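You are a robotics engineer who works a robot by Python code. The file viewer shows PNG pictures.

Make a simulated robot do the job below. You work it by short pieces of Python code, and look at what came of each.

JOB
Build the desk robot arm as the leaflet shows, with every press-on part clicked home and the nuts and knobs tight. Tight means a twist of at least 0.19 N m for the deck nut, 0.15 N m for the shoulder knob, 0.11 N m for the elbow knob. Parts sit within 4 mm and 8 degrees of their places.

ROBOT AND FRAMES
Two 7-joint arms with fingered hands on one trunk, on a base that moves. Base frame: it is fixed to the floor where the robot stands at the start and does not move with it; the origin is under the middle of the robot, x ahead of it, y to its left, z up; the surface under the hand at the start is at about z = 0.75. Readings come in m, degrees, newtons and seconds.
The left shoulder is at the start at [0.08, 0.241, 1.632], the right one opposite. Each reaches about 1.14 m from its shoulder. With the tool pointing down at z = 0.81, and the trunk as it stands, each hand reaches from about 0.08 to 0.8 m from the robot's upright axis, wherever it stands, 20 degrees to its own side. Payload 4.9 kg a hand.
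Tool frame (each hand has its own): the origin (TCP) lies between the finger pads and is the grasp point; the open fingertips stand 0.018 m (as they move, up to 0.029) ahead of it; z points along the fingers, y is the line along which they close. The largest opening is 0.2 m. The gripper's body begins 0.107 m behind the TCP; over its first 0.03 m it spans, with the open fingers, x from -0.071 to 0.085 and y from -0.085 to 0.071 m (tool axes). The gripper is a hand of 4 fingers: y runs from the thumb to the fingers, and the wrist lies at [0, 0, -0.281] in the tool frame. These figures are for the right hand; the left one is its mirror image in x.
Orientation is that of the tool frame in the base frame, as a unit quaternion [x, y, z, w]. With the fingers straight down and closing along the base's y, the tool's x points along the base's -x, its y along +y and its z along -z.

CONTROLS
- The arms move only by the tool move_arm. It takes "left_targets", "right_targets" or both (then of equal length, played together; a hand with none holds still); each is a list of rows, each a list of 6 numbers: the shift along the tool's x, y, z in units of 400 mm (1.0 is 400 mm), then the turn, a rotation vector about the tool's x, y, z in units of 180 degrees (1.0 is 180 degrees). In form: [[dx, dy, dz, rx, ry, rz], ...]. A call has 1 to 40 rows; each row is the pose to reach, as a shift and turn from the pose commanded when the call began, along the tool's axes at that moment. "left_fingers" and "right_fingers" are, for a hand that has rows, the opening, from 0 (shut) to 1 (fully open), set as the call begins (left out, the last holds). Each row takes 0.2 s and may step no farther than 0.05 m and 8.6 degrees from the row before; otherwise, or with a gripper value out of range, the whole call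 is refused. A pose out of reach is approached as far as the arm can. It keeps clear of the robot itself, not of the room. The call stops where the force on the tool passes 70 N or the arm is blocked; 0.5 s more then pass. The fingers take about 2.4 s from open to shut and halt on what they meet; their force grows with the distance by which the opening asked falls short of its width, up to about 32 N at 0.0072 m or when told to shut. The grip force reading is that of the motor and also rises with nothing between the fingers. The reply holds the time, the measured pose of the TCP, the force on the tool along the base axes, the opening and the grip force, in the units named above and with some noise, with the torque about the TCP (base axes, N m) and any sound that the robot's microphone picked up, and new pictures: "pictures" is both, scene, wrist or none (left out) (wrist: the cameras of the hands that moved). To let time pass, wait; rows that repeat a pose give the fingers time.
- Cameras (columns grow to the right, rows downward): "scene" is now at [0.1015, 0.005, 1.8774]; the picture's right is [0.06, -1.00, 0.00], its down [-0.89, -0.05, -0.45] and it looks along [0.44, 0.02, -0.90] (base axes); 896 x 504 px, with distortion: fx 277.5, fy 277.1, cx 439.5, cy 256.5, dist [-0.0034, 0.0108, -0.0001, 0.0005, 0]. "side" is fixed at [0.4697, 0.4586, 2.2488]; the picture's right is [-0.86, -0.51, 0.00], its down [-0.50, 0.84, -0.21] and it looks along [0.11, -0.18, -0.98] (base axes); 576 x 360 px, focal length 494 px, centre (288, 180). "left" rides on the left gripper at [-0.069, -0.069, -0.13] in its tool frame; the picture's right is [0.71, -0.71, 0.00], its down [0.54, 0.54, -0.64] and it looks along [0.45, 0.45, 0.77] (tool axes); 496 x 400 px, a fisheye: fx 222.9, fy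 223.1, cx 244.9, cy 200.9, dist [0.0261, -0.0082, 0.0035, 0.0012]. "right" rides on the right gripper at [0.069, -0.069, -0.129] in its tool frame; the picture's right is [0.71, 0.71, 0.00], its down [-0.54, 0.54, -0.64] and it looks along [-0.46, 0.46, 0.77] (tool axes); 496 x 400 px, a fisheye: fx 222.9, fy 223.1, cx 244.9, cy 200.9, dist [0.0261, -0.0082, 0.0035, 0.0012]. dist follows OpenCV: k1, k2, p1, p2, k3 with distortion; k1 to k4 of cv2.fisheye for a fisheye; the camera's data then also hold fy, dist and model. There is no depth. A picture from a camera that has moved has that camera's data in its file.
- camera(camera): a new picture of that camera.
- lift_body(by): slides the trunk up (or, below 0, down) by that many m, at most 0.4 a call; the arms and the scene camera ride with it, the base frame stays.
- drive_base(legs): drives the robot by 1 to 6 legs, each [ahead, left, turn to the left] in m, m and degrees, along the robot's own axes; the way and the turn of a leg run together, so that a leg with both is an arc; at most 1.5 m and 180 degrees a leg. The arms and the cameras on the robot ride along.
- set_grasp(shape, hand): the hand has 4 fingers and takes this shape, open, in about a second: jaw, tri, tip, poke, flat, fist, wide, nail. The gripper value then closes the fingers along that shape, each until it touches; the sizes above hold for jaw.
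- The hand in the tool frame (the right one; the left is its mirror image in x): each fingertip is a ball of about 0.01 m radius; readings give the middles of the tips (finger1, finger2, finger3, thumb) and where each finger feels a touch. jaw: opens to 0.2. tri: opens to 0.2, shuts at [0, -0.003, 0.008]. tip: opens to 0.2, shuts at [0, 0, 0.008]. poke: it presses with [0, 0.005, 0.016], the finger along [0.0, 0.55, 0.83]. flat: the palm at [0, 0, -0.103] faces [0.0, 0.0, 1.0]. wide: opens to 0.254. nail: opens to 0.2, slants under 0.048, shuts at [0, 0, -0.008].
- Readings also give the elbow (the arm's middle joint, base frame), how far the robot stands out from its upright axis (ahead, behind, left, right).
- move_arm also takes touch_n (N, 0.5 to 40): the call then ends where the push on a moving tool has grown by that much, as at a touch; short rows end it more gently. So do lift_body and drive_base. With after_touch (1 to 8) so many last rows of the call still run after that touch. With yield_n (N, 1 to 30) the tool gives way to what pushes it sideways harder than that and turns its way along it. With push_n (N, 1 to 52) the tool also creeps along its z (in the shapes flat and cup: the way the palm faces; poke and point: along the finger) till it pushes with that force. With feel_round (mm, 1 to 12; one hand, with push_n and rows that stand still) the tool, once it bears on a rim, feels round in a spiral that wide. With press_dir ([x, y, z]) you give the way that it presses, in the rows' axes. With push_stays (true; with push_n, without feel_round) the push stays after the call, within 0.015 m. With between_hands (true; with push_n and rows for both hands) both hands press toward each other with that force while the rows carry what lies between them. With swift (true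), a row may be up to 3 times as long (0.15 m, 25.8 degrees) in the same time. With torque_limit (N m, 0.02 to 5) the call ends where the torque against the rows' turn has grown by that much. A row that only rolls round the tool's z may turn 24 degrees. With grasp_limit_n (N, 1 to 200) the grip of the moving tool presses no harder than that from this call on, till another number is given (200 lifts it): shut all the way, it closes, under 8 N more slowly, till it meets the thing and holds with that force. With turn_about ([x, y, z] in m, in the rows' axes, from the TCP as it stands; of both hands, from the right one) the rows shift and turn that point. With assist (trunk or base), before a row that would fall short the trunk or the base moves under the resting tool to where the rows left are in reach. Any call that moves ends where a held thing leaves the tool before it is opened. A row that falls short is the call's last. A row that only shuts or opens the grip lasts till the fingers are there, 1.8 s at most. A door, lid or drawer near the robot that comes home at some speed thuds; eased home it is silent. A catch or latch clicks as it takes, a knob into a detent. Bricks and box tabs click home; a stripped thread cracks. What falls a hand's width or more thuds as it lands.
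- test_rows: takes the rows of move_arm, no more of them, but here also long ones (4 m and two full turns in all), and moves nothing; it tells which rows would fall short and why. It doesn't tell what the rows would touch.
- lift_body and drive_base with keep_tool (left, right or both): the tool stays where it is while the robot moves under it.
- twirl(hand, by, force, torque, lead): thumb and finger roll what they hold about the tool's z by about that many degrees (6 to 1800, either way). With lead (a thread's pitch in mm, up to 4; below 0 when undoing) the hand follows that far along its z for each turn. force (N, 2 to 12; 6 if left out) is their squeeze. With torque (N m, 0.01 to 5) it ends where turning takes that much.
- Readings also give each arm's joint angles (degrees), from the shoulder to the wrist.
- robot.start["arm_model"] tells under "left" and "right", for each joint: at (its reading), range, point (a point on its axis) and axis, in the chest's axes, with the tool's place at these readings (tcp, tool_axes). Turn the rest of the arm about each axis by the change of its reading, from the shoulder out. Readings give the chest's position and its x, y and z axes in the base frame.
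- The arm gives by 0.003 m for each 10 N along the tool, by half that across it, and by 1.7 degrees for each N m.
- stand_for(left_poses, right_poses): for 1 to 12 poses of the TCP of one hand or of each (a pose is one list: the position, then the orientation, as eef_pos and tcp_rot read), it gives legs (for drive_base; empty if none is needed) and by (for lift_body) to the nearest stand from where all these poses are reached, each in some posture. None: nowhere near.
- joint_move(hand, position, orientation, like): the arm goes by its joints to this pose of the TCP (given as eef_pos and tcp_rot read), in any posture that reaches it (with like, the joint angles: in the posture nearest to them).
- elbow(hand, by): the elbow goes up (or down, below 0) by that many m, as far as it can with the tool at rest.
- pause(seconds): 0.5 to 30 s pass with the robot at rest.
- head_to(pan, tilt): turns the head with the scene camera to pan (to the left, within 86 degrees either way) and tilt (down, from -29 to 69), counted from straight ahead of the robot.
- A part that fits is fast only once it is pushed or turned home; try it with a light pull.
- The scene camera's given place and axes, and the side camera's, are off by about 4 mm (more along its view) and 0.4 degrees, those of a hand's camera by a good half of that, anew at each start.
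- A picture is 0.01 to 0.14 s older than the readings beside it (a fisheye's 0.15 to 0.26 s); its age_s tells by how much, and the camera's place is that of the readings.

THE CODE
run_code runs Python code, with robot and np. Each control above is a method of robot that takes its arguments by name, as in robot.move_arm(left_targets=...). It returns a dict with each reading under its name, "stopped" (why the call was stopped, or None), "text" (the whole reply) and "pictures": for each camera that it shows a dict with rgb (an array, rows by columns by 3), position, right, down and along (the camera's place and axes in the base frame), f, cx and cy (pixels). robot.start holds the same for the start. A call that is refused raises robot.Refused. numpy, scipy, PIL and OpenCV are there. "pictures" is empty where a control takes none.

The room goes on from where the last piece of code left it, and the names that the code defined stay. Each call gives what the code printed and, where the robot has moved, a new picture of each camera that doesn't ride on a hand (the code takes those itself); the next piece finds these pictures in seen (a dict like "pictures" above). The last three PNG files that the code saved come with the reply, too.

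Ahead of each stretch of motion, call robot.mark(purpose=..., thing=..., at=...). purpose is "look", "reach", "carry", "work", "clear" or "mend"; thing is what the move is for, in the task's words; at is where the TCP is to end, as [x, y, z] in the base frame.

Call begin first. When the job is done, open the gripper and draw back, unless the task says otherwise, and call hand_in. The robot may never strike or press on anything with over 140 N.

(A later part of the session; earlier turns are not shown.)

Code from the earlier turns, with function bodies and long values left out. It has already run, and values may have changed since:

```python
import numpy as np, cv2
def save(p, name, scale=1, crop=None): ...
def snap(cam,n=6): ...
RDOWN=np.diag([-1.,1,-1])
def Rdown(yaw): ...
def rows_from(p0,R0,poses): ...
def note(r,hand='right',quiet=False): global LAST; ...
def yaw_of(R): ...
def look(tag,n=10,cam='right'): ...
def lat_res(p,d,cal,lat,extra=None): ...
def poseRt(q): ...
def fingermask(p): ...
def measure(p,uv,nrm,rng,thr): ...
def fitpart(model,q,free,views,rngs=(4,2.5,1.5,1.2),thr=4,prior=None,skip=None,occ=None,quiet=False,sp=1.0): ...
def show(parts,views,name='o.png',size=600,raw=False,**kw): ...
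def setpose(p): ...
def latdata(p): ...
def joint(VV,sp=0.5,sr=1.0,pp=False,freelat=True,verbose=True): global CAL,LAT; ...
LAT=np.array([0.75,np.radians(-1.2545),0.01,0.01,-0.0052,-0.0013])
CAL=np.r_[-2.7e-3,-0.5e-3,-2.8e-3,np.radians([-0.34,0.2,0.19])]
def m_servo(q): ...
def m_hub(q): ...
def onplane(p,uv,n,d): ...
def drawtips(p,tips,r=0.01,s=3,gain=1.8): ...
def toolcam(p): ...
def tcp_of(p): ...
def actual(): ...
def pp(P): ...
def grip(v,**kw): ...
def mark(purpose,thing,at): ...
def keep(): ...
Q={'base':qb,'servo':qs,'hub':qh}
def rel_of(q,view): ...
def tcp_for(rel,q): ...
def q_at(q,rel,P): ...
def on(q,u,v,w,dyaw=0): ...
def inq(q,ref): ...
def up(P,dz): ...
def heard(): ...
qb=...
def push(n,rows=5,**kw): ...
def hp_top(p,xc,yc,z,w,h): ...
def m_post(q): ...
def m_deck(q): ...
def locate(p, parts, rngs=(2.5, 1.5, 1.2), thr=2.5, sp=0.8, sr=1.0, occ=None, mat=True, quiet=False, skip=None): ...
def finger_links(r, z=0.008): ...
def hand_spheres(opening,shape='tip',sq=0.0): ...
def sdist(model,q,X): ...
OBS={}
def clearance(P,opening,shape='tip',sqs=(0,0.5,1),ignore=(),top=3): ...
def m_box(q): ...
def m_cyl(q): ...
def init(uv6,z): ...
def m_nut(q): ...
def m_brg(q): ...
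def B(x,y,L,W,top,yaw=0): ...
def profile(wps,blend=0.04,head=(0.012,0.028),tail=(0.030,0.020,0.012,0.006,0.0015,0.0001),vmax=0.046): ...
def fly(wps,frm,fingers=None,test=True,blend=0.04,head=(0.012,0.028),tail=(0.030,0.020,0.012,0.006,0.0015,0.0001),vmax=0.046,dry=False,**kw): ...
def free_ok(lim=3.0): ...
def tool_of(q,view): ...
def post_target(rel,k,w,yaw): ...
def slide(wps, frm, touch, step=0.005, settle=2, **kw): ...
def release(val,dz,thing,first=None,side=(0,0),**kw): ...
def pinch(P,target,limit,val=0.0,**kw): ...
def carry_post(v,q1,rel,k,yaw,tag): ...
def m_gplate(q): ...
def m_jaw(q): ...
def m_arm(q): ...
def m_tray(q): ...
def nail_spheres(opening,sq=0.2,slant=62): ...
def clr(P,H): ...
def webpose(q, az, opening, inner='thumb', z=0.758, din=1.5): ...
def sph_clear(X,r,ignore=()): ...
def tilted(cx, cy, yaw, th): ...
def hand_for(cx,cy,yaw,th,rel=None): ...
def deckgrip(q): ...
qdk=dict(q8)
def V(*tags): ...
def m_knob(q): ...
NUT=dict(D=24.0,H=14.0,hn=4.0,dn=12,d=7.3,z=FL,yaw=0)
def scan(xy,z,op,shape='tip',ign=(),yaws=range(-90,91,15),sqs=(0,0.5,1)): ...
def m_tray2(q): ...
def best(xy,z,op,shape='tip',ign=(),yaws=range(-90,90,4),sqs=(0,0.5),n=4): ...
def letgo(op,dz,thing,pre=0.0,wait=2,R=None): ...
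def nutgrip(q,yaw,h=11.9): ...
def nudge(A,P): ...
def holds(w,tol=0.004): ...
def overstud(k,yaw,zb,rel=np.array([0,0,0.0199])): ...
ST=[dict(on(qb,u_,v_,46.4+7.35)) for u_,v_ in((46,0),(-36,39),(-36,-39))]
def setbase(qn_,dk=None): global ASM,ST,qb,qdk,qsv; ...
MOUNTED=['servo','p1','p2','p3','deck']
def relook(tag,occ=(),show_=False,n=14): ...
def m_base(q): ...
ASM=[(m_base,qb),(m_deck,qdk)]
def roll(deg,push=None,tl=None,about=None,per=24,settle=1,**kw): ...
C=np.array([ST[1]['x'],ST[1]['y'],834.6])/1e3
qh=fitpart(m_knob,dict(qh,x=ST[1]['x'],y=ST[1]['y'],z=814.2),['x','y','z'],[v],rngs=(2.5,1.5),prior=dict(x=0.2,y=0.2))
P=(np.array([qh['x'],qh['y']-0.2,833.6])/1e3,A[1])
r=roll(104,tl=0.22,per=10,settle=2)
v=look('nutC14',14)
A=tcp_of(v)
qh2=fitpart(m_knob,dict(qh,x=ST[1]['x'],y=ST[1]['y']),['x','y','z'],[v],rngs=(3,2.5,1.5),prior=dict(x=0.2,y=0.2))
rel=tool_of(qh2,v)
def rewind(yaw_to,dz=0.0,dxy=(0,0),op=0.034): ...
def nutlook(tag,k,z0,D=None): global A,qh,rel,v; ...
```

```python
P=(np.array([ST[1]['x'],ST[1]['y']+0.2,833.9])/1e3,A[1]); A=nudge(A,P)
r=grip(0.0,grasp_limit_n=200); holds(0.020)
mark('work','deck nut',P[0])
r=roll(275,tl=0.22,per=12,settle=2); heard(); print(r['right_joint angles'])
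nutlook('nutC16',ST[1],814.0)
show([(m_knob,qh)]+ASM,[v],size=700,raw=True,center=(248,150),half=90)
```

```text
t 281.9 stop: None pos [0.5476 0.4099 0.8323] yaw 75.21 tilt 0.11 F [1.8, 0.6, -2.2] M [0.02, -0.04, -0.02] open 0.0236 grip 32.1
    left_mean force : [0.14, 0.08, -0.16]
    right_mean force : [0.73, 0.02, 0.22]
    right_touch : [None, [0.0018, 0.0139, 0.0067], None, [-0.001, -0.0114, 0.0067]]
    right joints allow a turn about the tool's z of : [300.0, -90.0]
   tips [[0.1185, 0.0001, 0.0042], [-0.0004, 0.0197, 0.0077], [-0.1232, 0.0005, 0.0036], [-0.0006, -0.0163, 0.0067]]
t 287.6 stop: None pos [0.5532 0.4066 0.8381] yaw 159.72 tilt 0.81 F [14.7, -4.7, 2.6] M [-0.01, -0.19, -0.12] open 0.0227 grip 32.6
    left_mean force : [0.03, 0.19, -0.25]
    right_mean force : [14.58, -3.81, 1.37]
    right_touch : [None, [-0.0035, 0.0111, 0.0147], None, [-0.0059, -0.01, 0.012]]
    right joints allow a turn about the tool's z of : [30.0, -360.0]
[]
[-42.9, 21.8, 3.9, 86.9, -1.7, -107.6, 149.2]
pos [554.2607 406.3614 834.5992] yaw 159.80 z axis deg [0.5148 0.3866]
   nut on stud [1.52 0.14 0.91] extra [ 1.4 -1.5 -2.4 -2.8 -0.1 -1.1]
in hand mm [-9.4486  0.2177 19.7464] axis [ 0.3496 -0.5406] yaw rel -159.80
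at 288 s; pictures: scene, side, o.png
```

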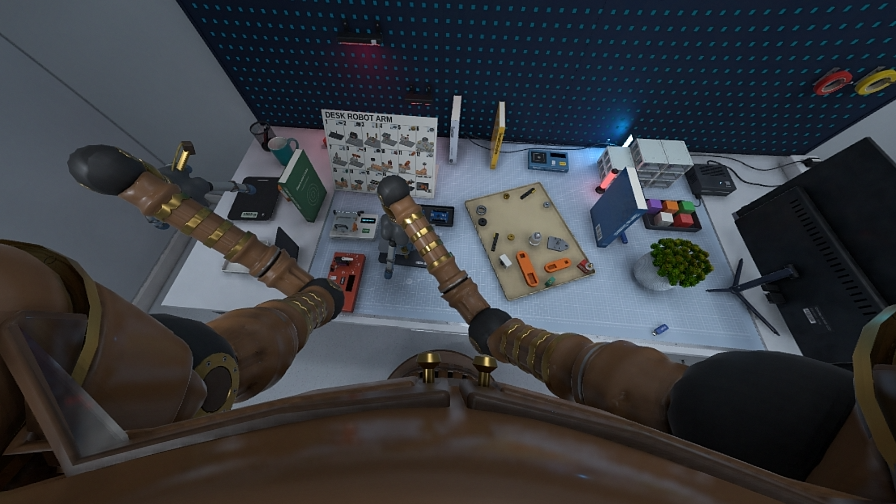

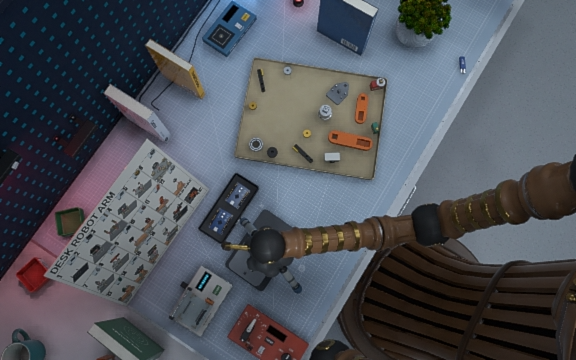

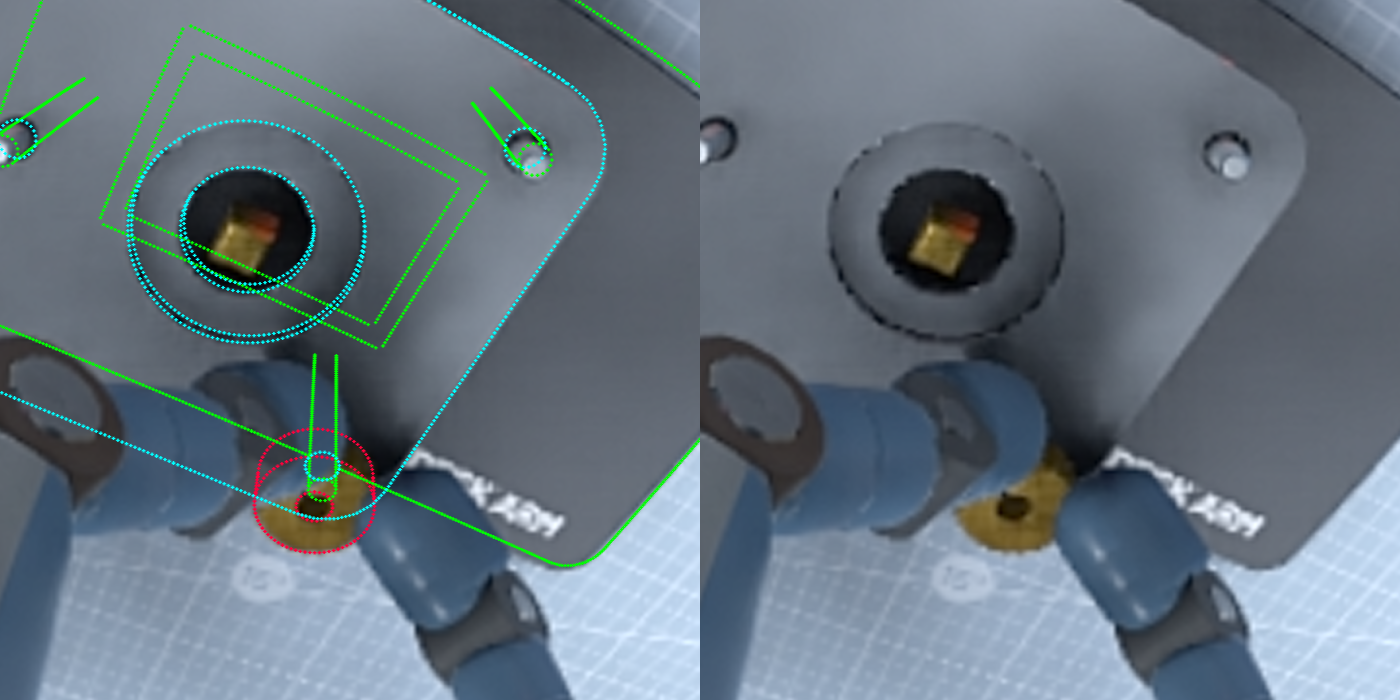

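```python
mark('mend','deck nut',C+[0,0,0.014])
rows=[[0,0,-0.003/0.4,0,0,0]]*2+[[0,0,-d/0.4,0,0,-a/180] for d,a in((0.009,0),(0.016,0),(0.016,12),(0.016,36),(0.016,60),(0.016,84),(0.016,108),(0.016,132),(0.016,156),(0.016,180),(0.016,200),(0.016,208))]
r=robot.move_arm(right_targets=rows,right_fingers=0.06/0.2); note(r)
r=robot.set_grasp(shape='jaw',hand='right'); note(r)
nutlook('nutC17',ST[1],814.0); print(r['right_joint angles'])
qb3=fitpart(m_base,qb,['x','y','yaw'],[v],rngs=(4,2.5,1.5),occ=[(m_deck,qdk),(m_knob,qh)]); print(inq(qb3,qb))
qd4=fitpart(m_deck,qdk,['x','y','z','yaw','rx','ry'],[v],rngs=(4,2.5,1.5),occ=[(m_knob,qh)]); print(inq(qd4,qb3))
show([(m_knob,qh)]+ASM,[v],size=800,raw=True,center=(248,150),half=90)
```

```text
t 291.6 stop: None pos [0.5475 0.4093 0.8502] yaw 8.26 tilt 0.11 F [0.7, 0.2, -0.8] M [-0.01, 0.01, -0.01] open 0.0603 grip 0.0
    right joints allow a turn about the tool's z of : [240.0, -160.0]
t 292.5 stop: None pos [0.5475 0.4092 0.8502] yaw 8.15 tilt 0.11 F [0.0, 0.1, 0.6] M [0.0, 0.02, 0.01] open 0.1924 grip 0.1
pos [547.4693 409.2542 849.5453] yaw 8.16 z axis deg [0.0016 0.1032]
   nut on stud [ 1.81  0.21 -2.36] extra [ 0.3 -0.3  0.5  2.2  0.2  1.1]
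in hand mm [ 1.9315  0.8029 38.0239] axis [-0.0162  0.1019] yaw rel -8.16
[-14.7, 25.6, -35.8, 88.0, 15.4, -108.3, -45.3]
x=586.50(0.03) y=442.59(0.03) yaw=85.89(0.02) | n [817] mad px 0.19
[ 0.7161 -0.0303  0.     -1.028 ]
x=585.98(0.06) y=441.34(0.08) z=807.43(0.13) yaw=86.00(0.06) rx=-0.30(0.08) ry=-0.37(0.10) | n [956] mad px 0.20
[-1.2912  0.4245 47.2949  0.1031]
at 293 s; pictures: scene, side, o.png
```

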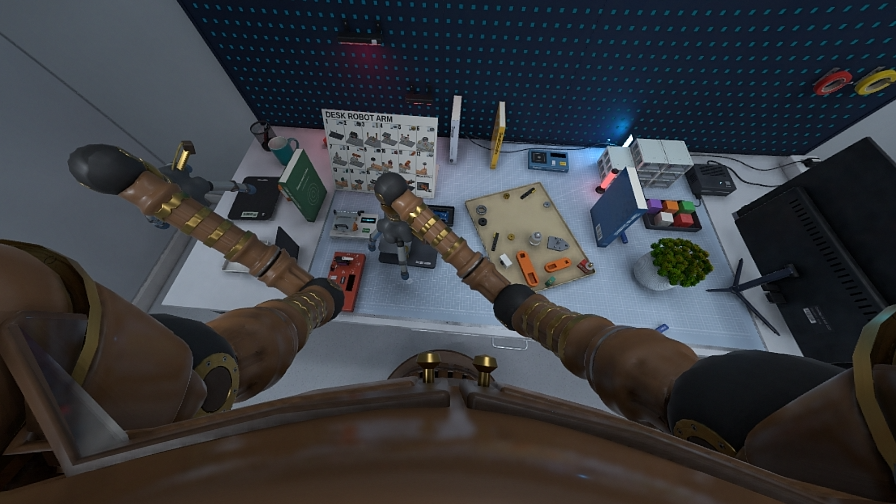

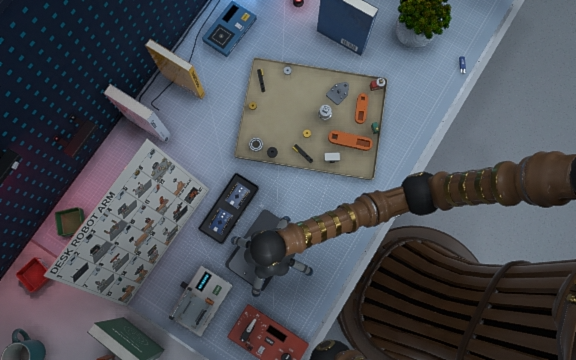

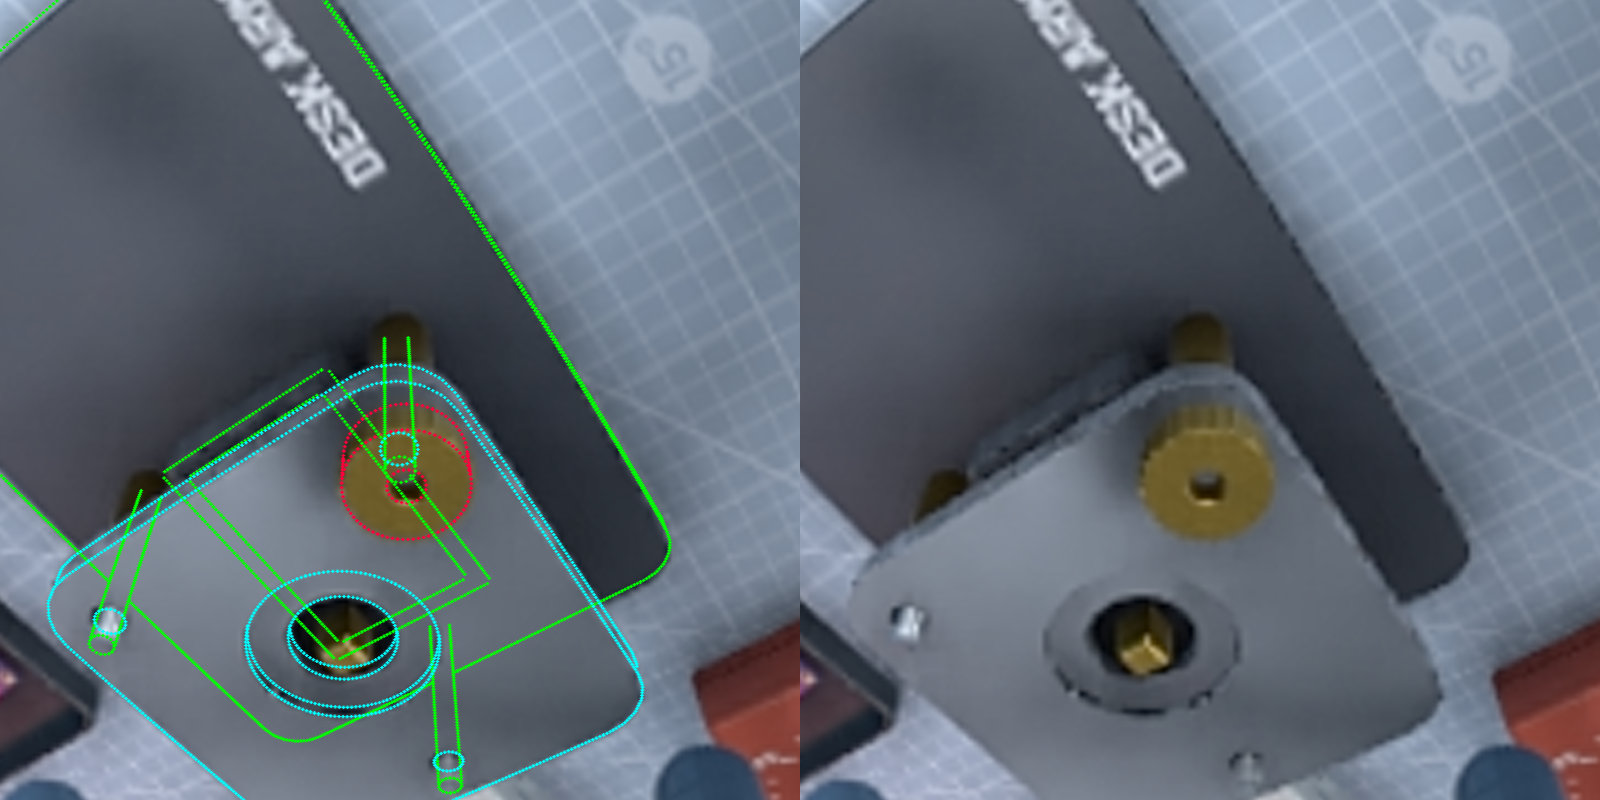

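```python
v.pop('extra',None); locate(v,[]); A=tcp_of(v); pp(A); print('lattice mad',np.median(np.abs(lat_res(v,v['ld'],CAL,LAT,v['extra']))))
qb3=fitpart(m_base,qb3,['x','y','yaw'],[v],rngs=(4,2.5,1.5),occ=[(m_deck,qdk),(m_knob,qh)]); print(inq(qb3,qb))
qd3=dict(qdk); qd3.update(on(qb3,0,0,46.4))
qd3=fitpart(m_deck,qd3,['x','y','yaw'],[v],rngs=(4,2.5,1.5),occ=[(m_knob,qh)]); print(inq(qd3,qb3))
qd4=fitpart(m_deck,qd3,['x','y','z','yaw','rx','ry'],[v],rngs=(2.5,1.5),occ=[(m_knob,qh)]); print(inq(qd4,qb3))
q_=dict(NUT); q_.update(on(qb3,-36,39,54))
qh=fitpart(m_knob,q_,['x','y','z'],[v],rngs=(3,2.5,1.5)); print(inq(qh,qb3))
qh=fitpart(m_knob,q_,['x','y','z'],[v],rngs=(3,2.5,1.5),prior=dict(z=0.1)); print(inq(qh,qb3))
show([(m_knob,qh),(m_base,qb3),(m_deck,qd3)],[v],size=1100,center=(248,130),half=125)
```

```text
locate nutC17 [-0.61 -0.33  0.28  1.74 -0.07  1.43] sd [0.13 0.16 0.1  0.5  0.38 0.33] n [] 397
pos [546.5819 409.2875 849.3621] yaw 8.14 z axis deg [0.0138 0.1248]
lattice mad 0.10126152440383507
x=585.63(0.03) y=442.65(0.03) yaw=85.86(0.02) | n [815] mad px 0.19
[ 0.7268  0.8411  0.     -1.057 ]
x=585.49(0.03) y=441.77(0.03) yaw=86.12(0.06) | n [952] mad px 0.22
[-0.8841  0.0746 46.4     0.2579]
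x=585.13(0.06) y=441.38(0.08) z=807.24(0.13) yaw=85.97(0.06) rx=-0.26(0.07) ry=-0.39(0.10) | n [955] mad px 0.19
[-1.3024  0.4102 47.1139  0.1038]
x=544.55(0.22) y=409.98(0.31) z=811.27(0.57) | n [152] mad px 0.21
[-35.5454  38.6186  51.1385   0.    ]
x=543.47(0.07) y=408.48(0.07) z=814.11(0.06) | n [152] mad px 0.22
[-37.1272  39.5858  53.9762   0.    ]
at 293 s; pictures: o.png
```

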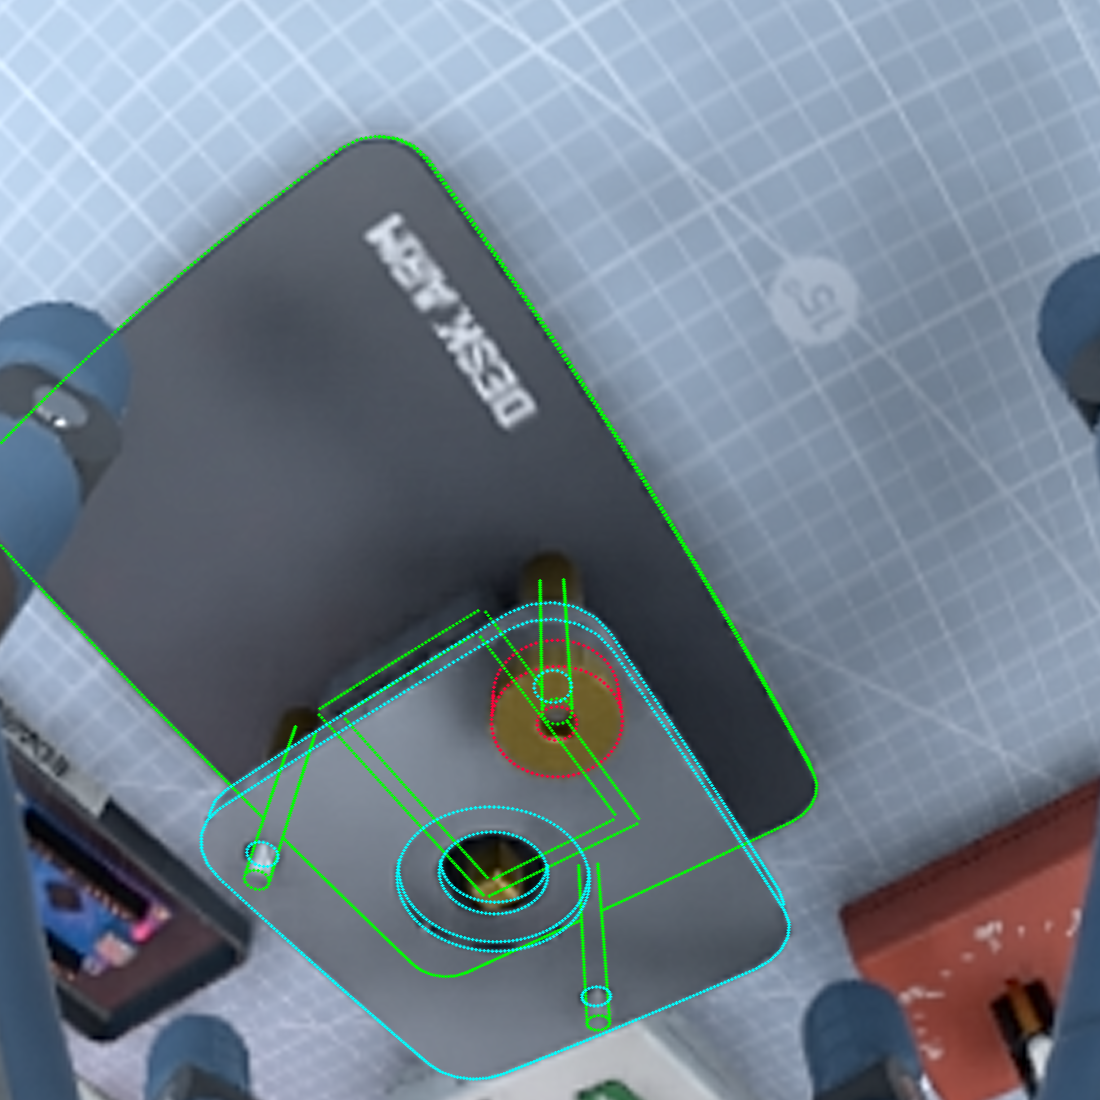

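```python
setbase(qb3); Q['deck'].update(on(qb,-0.5,0,46.5)); qdk=Q['deck']; ASM=[(m_base,qb),(m_deck,qdk)]
C=np.array([ST[1]['x'],ST[1]['y'],834.2])/1e3; print(C)
mark('reach','deck nut',C)
y0=yaw_of(A[1])
poses=[(A[0]+(C+[0,0,0.015]-A[0])*min(1,i/4),Rdown(y0+4*i)) for i in range(1,9)]+[(C+[0,0,d],Rdown(y0+a)) for d,a in((0.012,35),(0.007,37),(0.003,38),(0.0005,38),(0,38),(0,38))]
r=robot.move_arm(right_targets=rows_from(A[0],A[1],poses),right_fingers=0.038/0.2); note(r); print(r['right_fingertips']); free_ok()
nutlook('nutC18',ST[1],814.0)
save(v,'v.png',2)
```

```text
[0.5441 0.4096 0.8342]
t 296.0 stop: None pos [0.5443 0.4089 0.8357] yaw 45.90 tilt 0.16 F [0.0, -0.2, -0.9] M [-0.03, 0.02, 0.03] open 0.0367 grip 0.1
    right joints allow a turn about the tool's z of : [270.0, -120.0]
[[0.0287, 0.0004, 0.0079], [0.0001, 0.0283, 0.0077], [-0.0266, -0.0004, 0.0082], [0.0005, -0.0283, 0.0082]]
pos [543.2379 409.9222 834.219 ] yaw 46.04 z axis deg [-0.0848 -0.1415]
   nut on stud [-0.02  0.19 -1.38] extra [ 0.  -2.   1.   0.6  0.9  0.5]
in hand mm [-0.2845 -0.7537 21.7168] axis [ 0.1607 -0.0372] yaw rel -46.04
at 296 s; pictures: scene, side, v.png
```

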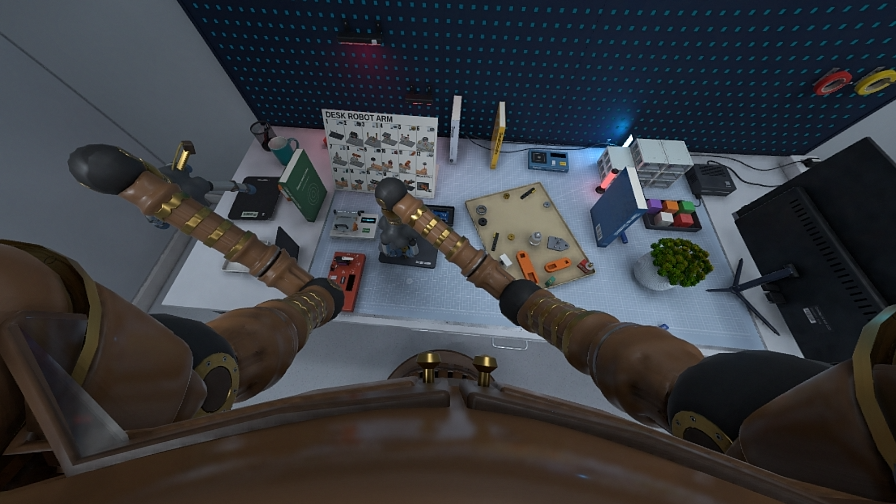

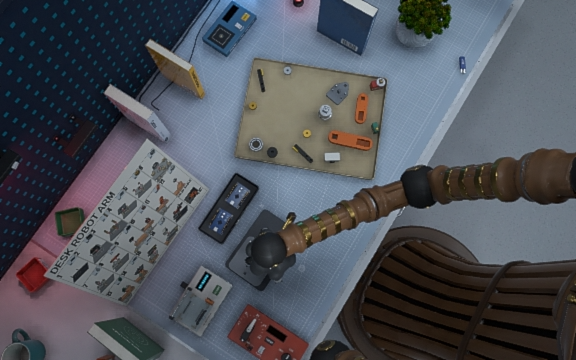

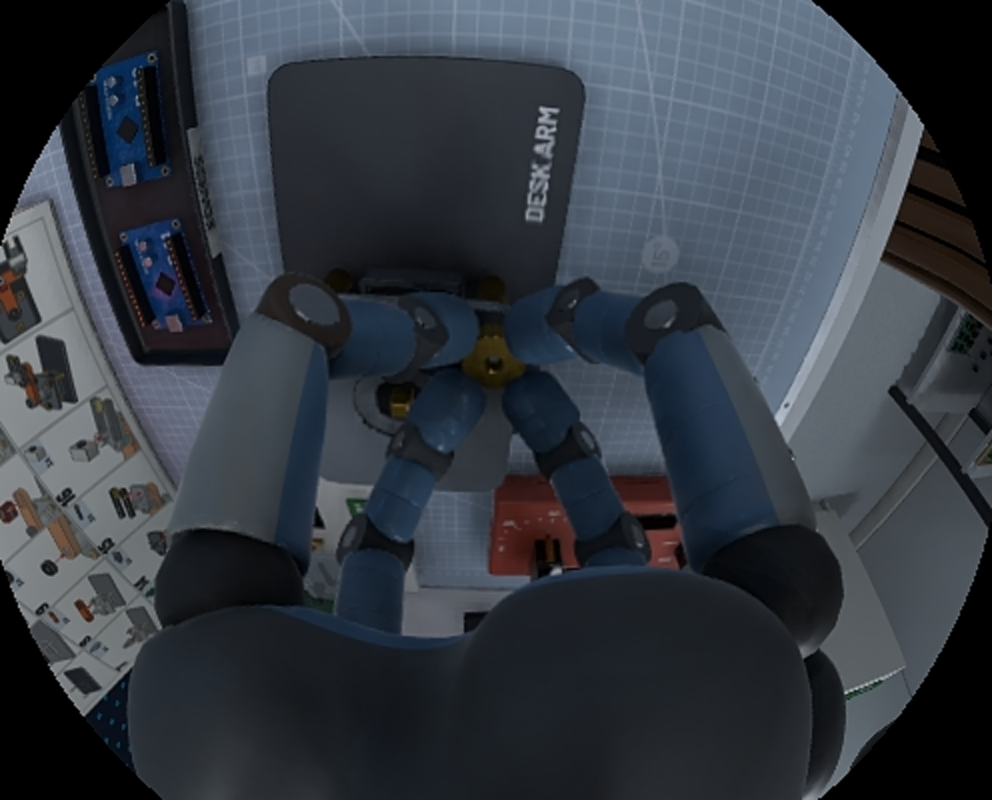

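```python
P=(np.array([qh['x'],qh['y'],830.0])/1e3,A[1])
r=slide([up(P,0.0035),P],A,2.0,step=0.0012); print(r['right_fingertips'],r.get('right_touch'))
nutlook('nutC19',ST[1],812.6)
show([(m_knob,qh)]+ASM,[v],size=700,raw=True,center=(248,175),half=40)
```

```text
t 297.3 stop: stopped in row 4 (right hand): the force on the tool changed by as much as was asked; the commanded pose now lies on the row's line, as far along as the tool got pos [0.5453 0.4094 0.8323] yaw 45.90 tilt 0.16 F [1.0, 0.1, -0.2] M [-0.03, 0.04, 0.02] open 0.0377 grip 0.0
    right joints allow a turn about the tool's z of : [270.0, -120.0]
    stopped in row 4 (right hand) : the force on the tool changed by as much as was asked; the commanded pose now lies on the row's line, as far along as the tool got
[[0.03, -0.0005, 0.0087], [-0.0004, 0.0289, 0.008], [-0.0285, 0.0, 0.0075], [0.0005, -0.0283, 0.0082]] None
pos [544.323  409.1948 833.0062] yaw 46.01 z axis deg [-0.0136 -0.2023]
   nut on stud [-0.19  0.68 -0.95] extra [-0.4 -1.   0.8  0.1 -0.2  1. ]
in hand mm [ 0.4001  0.8372 20.0797] axis [ 0.155  -0.1307] yaw rel -46.01
at 297 s; pictures: scene, side, o.png
```

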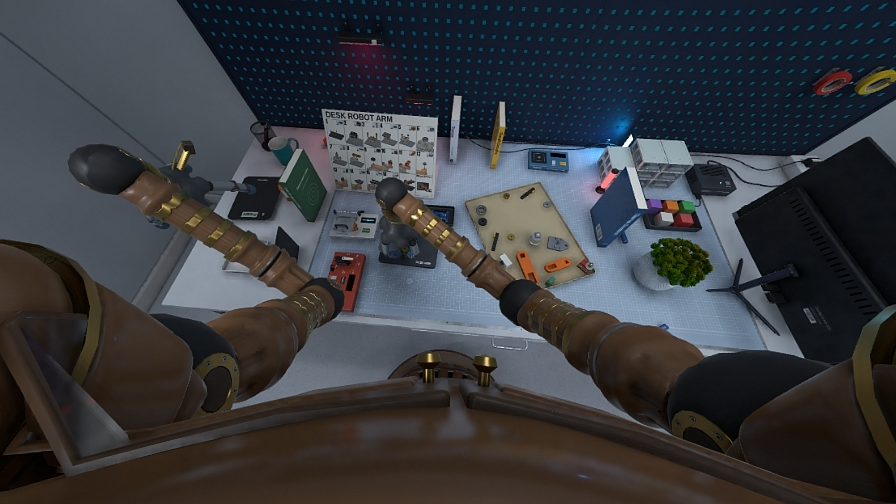

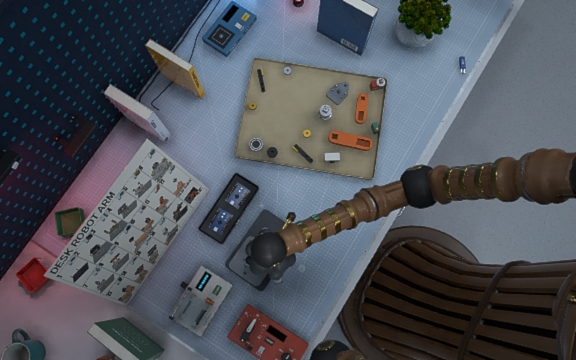

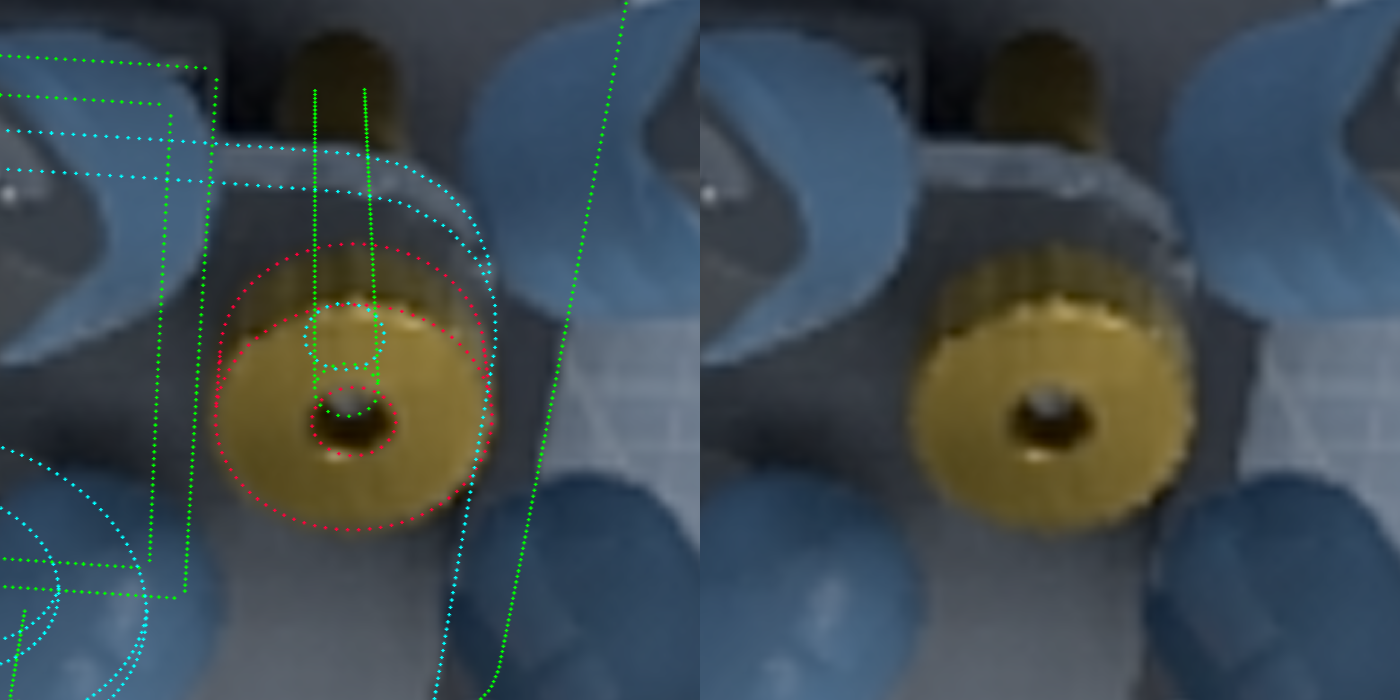

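```python
r=grip(0.0,grasp_limit_n=26)
mark('work','deck nut',A[0])
for i in range(3):
    r=robot.move_arm(right_targets=[[0,0,0,0,0,a/180] for a in (3,5,5)]); note(r); print('   ',r['right_fingertips'])
    if r['right_moment'][2]>0.25: break
```

```text
t 298.2 stop: None pos [0.5448 0.4088 0.8338] yaw 45.90 tilt 0.11 F [-0.4, -0.6, 1.8] M [0.02, -0.03, 0.03] open 0.0164 grip 8.3
    left_mean force : [0.03, 0.24, -0.21]
    right_mean force : [-0.22, -0.04, 0.63]
    right_touch : [[0.0126, 0.0006, 0.0094], [-0.0011, 0.0145, 0.0122], [-0.0109, -0.0011, 0.0082], [-0.0003, -0.0111, 0.0093]]
    right joints allow a turn about the tool's z of : [270.0, -120.0]
   tips [[0.0216, -0.0008, 0.0099], [0.0001, 0.0215, 0.0089], [-0.0198, -0.0004, 0.0088], [0.0002, -0.0192, 0.0084]]
t 299.2 stop: None pos [0.5468 0.4103 0.8332] yaw 41.84 tilt 0.23 F [0.3, 1.0, 0.7] M [0.04, 0.02, 0.09] open 0.0183 grip 25.8
    right_touch : [[0.0131, 0.0001, 0.0074], [0.0001, 0.0141, 0.0085], [-0.0114, -0.0008, 0.0069], [-0.0004, -0.0108, 0.0076]]
    right joints allow a turn about the tool's z of : [270.0, -130.0]
    [[0.0191, -0.0009, 0.0082], [0.0008, 0.02, 0.0084], [-0.0172, 0.0009, 0.0062], [-0.0001, -0.0169, 0.0077]]
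t 300.1 stop: None pos [0.547  0.4102 0.8331] yaw 36.72 tilt 0.34 F [1.2, 0.3, 0.0] M [-0.06, 0.05, 0.23] open 0.0183 grip 26.1
    right_touch : [[0.0123, -0.0006, 0.0078], [0.0011, 0.0141, 0.0082], [-0.0121, 0.0015, 0.0072], [0.0011, -0.0114, 0.0079]]
    right joints allow a turn about the tool's z of : [260.0, -130.0]
    [[0.0201, -0.002, 0.008], [0.0024, 0.0205, 0.0083], [-0.0175, 0.0015, 0.0068], [-0.0001, -0.0169, 0.0077]]
t 300.8 stop: None pos [0.5468 0.4102 0.8331] yaw 32.05 tilt 0.23 F [0.4, -0.1, -0.1] M [-0.02, 0.06, 0.27] open 0.0183 grip 26.3
    right_touch : [[0.0131, -0.0014, 0.0073], [0.001, 0.0128, 0.0081], [-0.0112, -0.0004, 0.0068], [0.0013, -0.0107, 0.0081]]
    right joints allow a turn about the tool's z of : [260.0, -140.0]
    [[0.0201, -0.002, 0.008], [0.0024, 0.0205, 0.0083], [-0.0174, 0.0005, 0.0064], [-0.0001, -0.0169, 0.0077]]
at 301 s; pictures: scene, side
```

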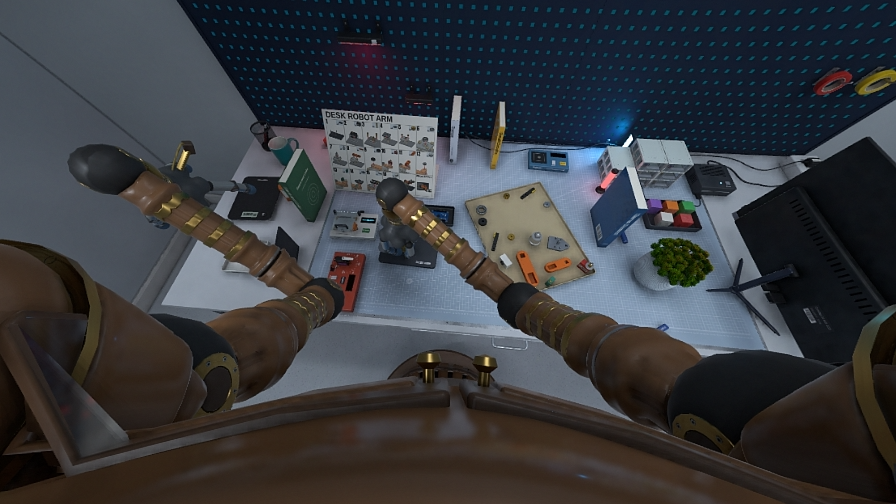

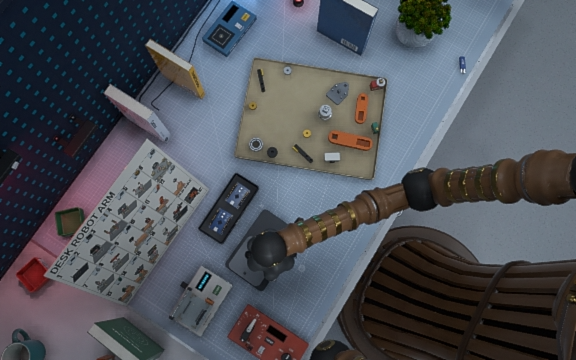

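```python
r_=robot.camera(camera='right'); print([k for k in r_])
r_=robot.test_rows(right_targets=[[0.]*6]); print([k for k in r_])
r_=robot.pause(seconds=0.5); note(r_)
```

```text
['stopped', 'text', 'taken', 'pictures']
['stopped', 'text', 'every row is in reach', 'right fingertips at the last pose, as now bent (base frame)', 'pictures']
t 301.3 stop: None pos [0.5468 0.4101 0.8331] yaw 32.05 tilt 0.23 F [0.3, -0.1, 0.6] M [-0.01, 0.07, 0.26] open 0.0182 grip 26.4
    left_mean force : [0.05, 0.24, -0.4]
    right_mean force : [1.07, -0.27, 0.28]
    right_touch : [[0.0132, -0.0005, 0.0084], [0.0005, 0.013, 0.007], [-0.011, -0.0005, 0.0069], [0.0018, -0.0107, 0.0076]]
at 301 s; pictures: scene, side
```

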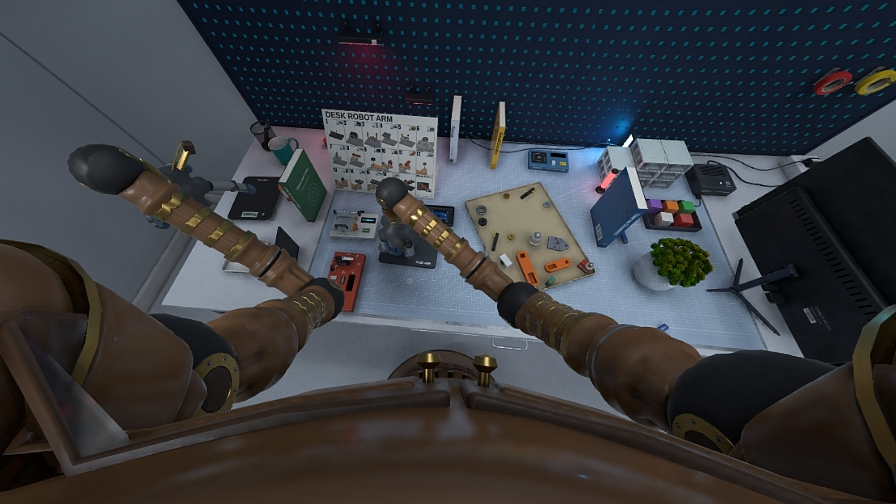

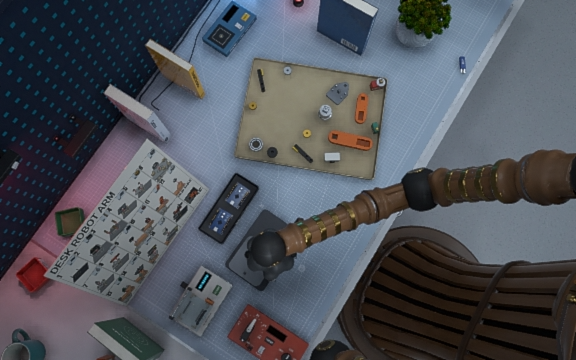

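```python
Q['n2']=dict(NUT); Q['n2'].update(on(ST[1],0,0,-0.9)); OBS['n2']=(m_knob,Q['n2']); MOUNTED.append('n2'); del OBS['nutC']
for k in('nutA','nutB'):
    print(k); best((Q[k]['x'],Q[k]['y']),0.7736,0.032,shape='jaw',ign=(k,),yaws=range(60,150,3),sqs=(0,),n=3)
qq=fitpart(m_knob,Q['nutB'],['x','y'],V('deck26','deck27','nutC0','nutC2')[:0]+[snap('side',8)],rngs=(4,2,1.5),thr=3,sp=2.0)
qt=Q['tray']; print(inq(Q['nutB'],qt), qt['L']/2)
```

```text
nutA
   (129, [('jaw1', (16.8, 4)), ('long', (19.5, 2))], [('jaw1', (16.8, 4))])
   (126, [('jaw1', (16.0, 3)), ('long', (18.7, 2))], [('jaw1', (16.0, 3))])
   (132, [('jaw1', (15.3, 4)), ('hub', (18.7, 2))], [('jaw1', (15.3, 4))])
nutB
   (66, [('tray', (-5.2, 4)), ('jaw2', (21.4, 1))], [('tray', (-5.2, 4))])
   (63, [('tray', (-6.0, 3)), ('jaw2', (22.7, 1))], [('tray', (-6.0, 3))])
   (69, [('tray', (-6.0, 4)), ('jaw2', (20.1, 1))], [('tray', (-6.0, 4))])
x=851.93(0.30) y=33.44(0.29) | n [82] mad px 0.13
[191.433   -4.1621   3.8    -20.9986] 218.64934458914445
at 301 s; pictures: none, as the robot has not moved
```

```python
letgo(0.034,0.024,'deck nut')
P=nutgrip(Q['nutA'],129,h=11.6)
mark('reach','deck nut',P[0])
fly([([0.57,0.33,0.868],Rdown(55)),up(P,0.075),up(P,0.018)],actual()); free_ok()
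v=look('nutA0',12); locate(v,[(m_jaw,Q['jaw1']),(m_knob,Q['nutA'])]); A=tcp_of(v); pp(A)
qn=fitpart(m_knob,Q['nutA'],['x','y'],[v],rngs=(4,2.5,1.5))
save(v,'v.png',2)
```

```text
t 303.6 stop: None pos [0.5455 0.4092 0.8557] yaw 31.58 tilt 0.11 F [-0.6, 0.5, -0.3] M [0.01, 0.01, 0.0] open 0.0348 grip 0.2
    right joints allow a turn about the tool's z of : [260.0, -140.0]
t 308.4 stop: None pos [0.6487 0.0224 0.7922] yaw 128.66 tilt 0.16 F [0.1, 0.6, 0.6] M [-0.02, 0.01, 0.0] open 0.0348 grip 0.1
    right joints allow a turn about the tool's z of : [360.0, -10.0]
locate nutA0 [ 1.08 -1.55 -0.38  0.57 -0.43  1.25] sd [0.17 0.16 0.13 0.76 0.49 0.22] n [210, 111] 150
pos [649.2906  21.0271 791.3679] yaw 128.65 z axis deg [-0.088   0.0052]
x=651.13(0.07) y=24.60(0.06) | n [111] mad px 0.19
at 308 s; pictures: scene, side, v.png
```

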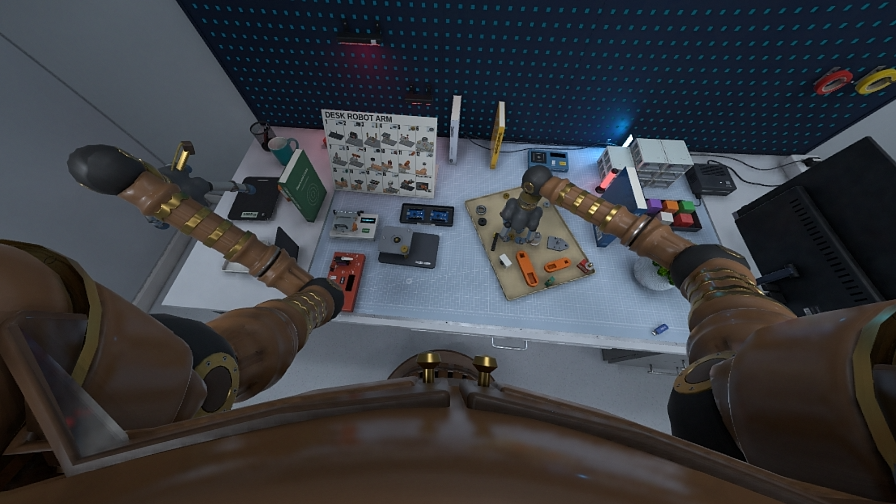

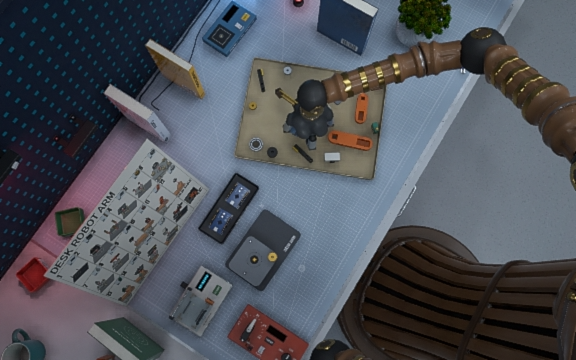

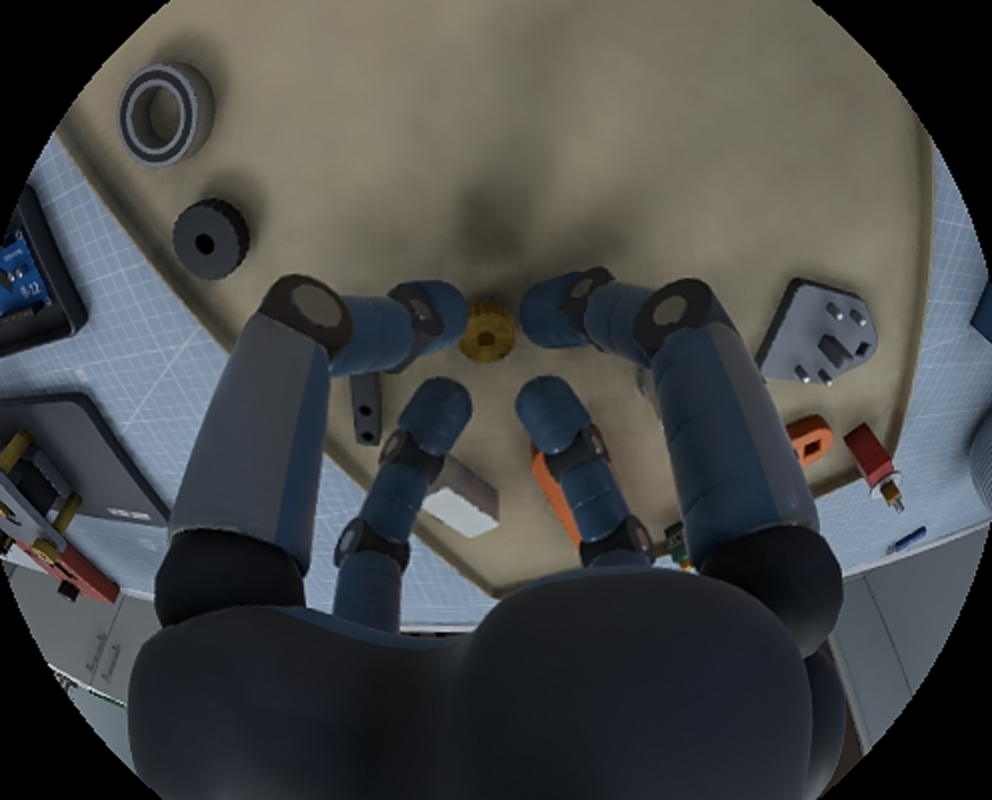

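```python
print(LAST['right_elbow'],LAST['right_joint angles'])
P=nutgrip(qn,128.6,h=11.7)
r=slide([up(P,0.016),P],A,2.5); 
r=grip(0.0,grasp_limit_n=12); holds(0.020,0.005); A=actual()
H=overstud(0,128,826.5,np.array([0,0,0.0197]))
mark('carry','deck nut',overstud(0,128,819)[0])
fly([up(P,0.08),up(H,0.024),H],P,blend=0.035); holds(0.020,0.005)
def inhand(tag,q0,rel0,model,free=('x','y','z','rx','ry'),prior=dict(z=0.6,rx=1.5,ry=1.5),rngs=(3,2.5,1.5),parts=None):
    global v,A,qh,rel
    v=look(tag,14); q_=q_at(q0,rel0,tcp_of(v))
    locate(v,parts or ASM,occ=[(model,q_)]); A=tcp_of(v); pp(A)
    qh=fitpart(model,q_at(q0,rel0,A),list(free),[v],rngs=rngs,prior=prior); rel=tool_of(qh,v)
ASM=[(m_base,qb),(m_deck,qdk),(m_knob,Q['n2'])]
relN=(np.array([0,0,0.0197]),RDOWN.copy())
inhand('nutA1',qn,relN,m_knob); print(inq(qh,ST[0]))
show([(m_knob,qh)]+ASM,[v],size=800,raw=True,center=(248,150),half=110)
```

```text
[0.3443, -0.2434, 1.1704] [50.7, 55.8, -102.0, 90.1, 55.2, -80.0, -172.3]
t 310.3 stop: None pos [0.6525 0.0254 0.7744] yaw 128.66 tilt 0.26 F [-0.7, 0.4, 0.5] M [0.02, -0.01, 0.0] open 0.0348 grip 0.0
    right joints allow a turn about the tool's z of : [360.0, -10.0]
t 311.4 stop: None pos [0.6525 0.0255 0.774 ] yaw 128.56 tilt 0.26 F [-0.4, 0.6, -0.4] M [0.01, 0.0, 0.02] open 0.0203 grip 12.0
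    left_mean force : [0.18, 0.15, 0.09]
    right_mean force : [-0.01, 0.08, 0.99]
    right_touch : [[0.0137, -0.0007, 0.008], [0.0008, 0.0128, 0.0083], [-0.0121, 0.0004, 0.0073], [-0.0013, -0.0114, 0.0076]]
    right joints allow a turn about the tool's z of : [360.0, -10.0]
   tips [[0.0192, 0.0004, 0.008], [0.0011, 0.0205, 0.0083], [-0.0194, 0.0003, 0.0067], [0.0005, -0.0188, 0.008]]
t 315.9 stop: None pos [0.5881 0.4897 0.8459] yaw 128.15 tilt 0.32 F [0.6, 0.2, 0.3] M [-0.01, 0.01, 0.01] open 0.0204 grip 12.0
    right_touch : [[0.0118, -0.0013, 0.0075], [0.0012, 0.0129, 0.0072], [-0.0124, 0.001, 0.007], [-0.0005, -0.0127, 0.0078]]
    right joints allow a turn about the tool's z of : [340.0, -30.0]
locate nutA1 [0.82 0.04 0.66 0.4  0.78 0.84] sd [0.1  0.12 0.15 0.44 0.41 0.26] n [701, 430] 403
pos [587.9026 489.9646 845.7768] yaw 128.05 z axis deg [0.4166 0.101 ]
x=587.31(0.32) y=490.24(0.20) z=826.22(0.35) rx=0.17(0.81) ry=-0.55(0.64) | n [46] mad px 0.11
in hand mm [-0.6413  0.4321 19.552 ] axis [-0.0307  0.1488] yaw rel -0.00
[ 1.5841  1.7572 12.34   42.1819]
at 316 s; pictures: scene, side, o.png
```

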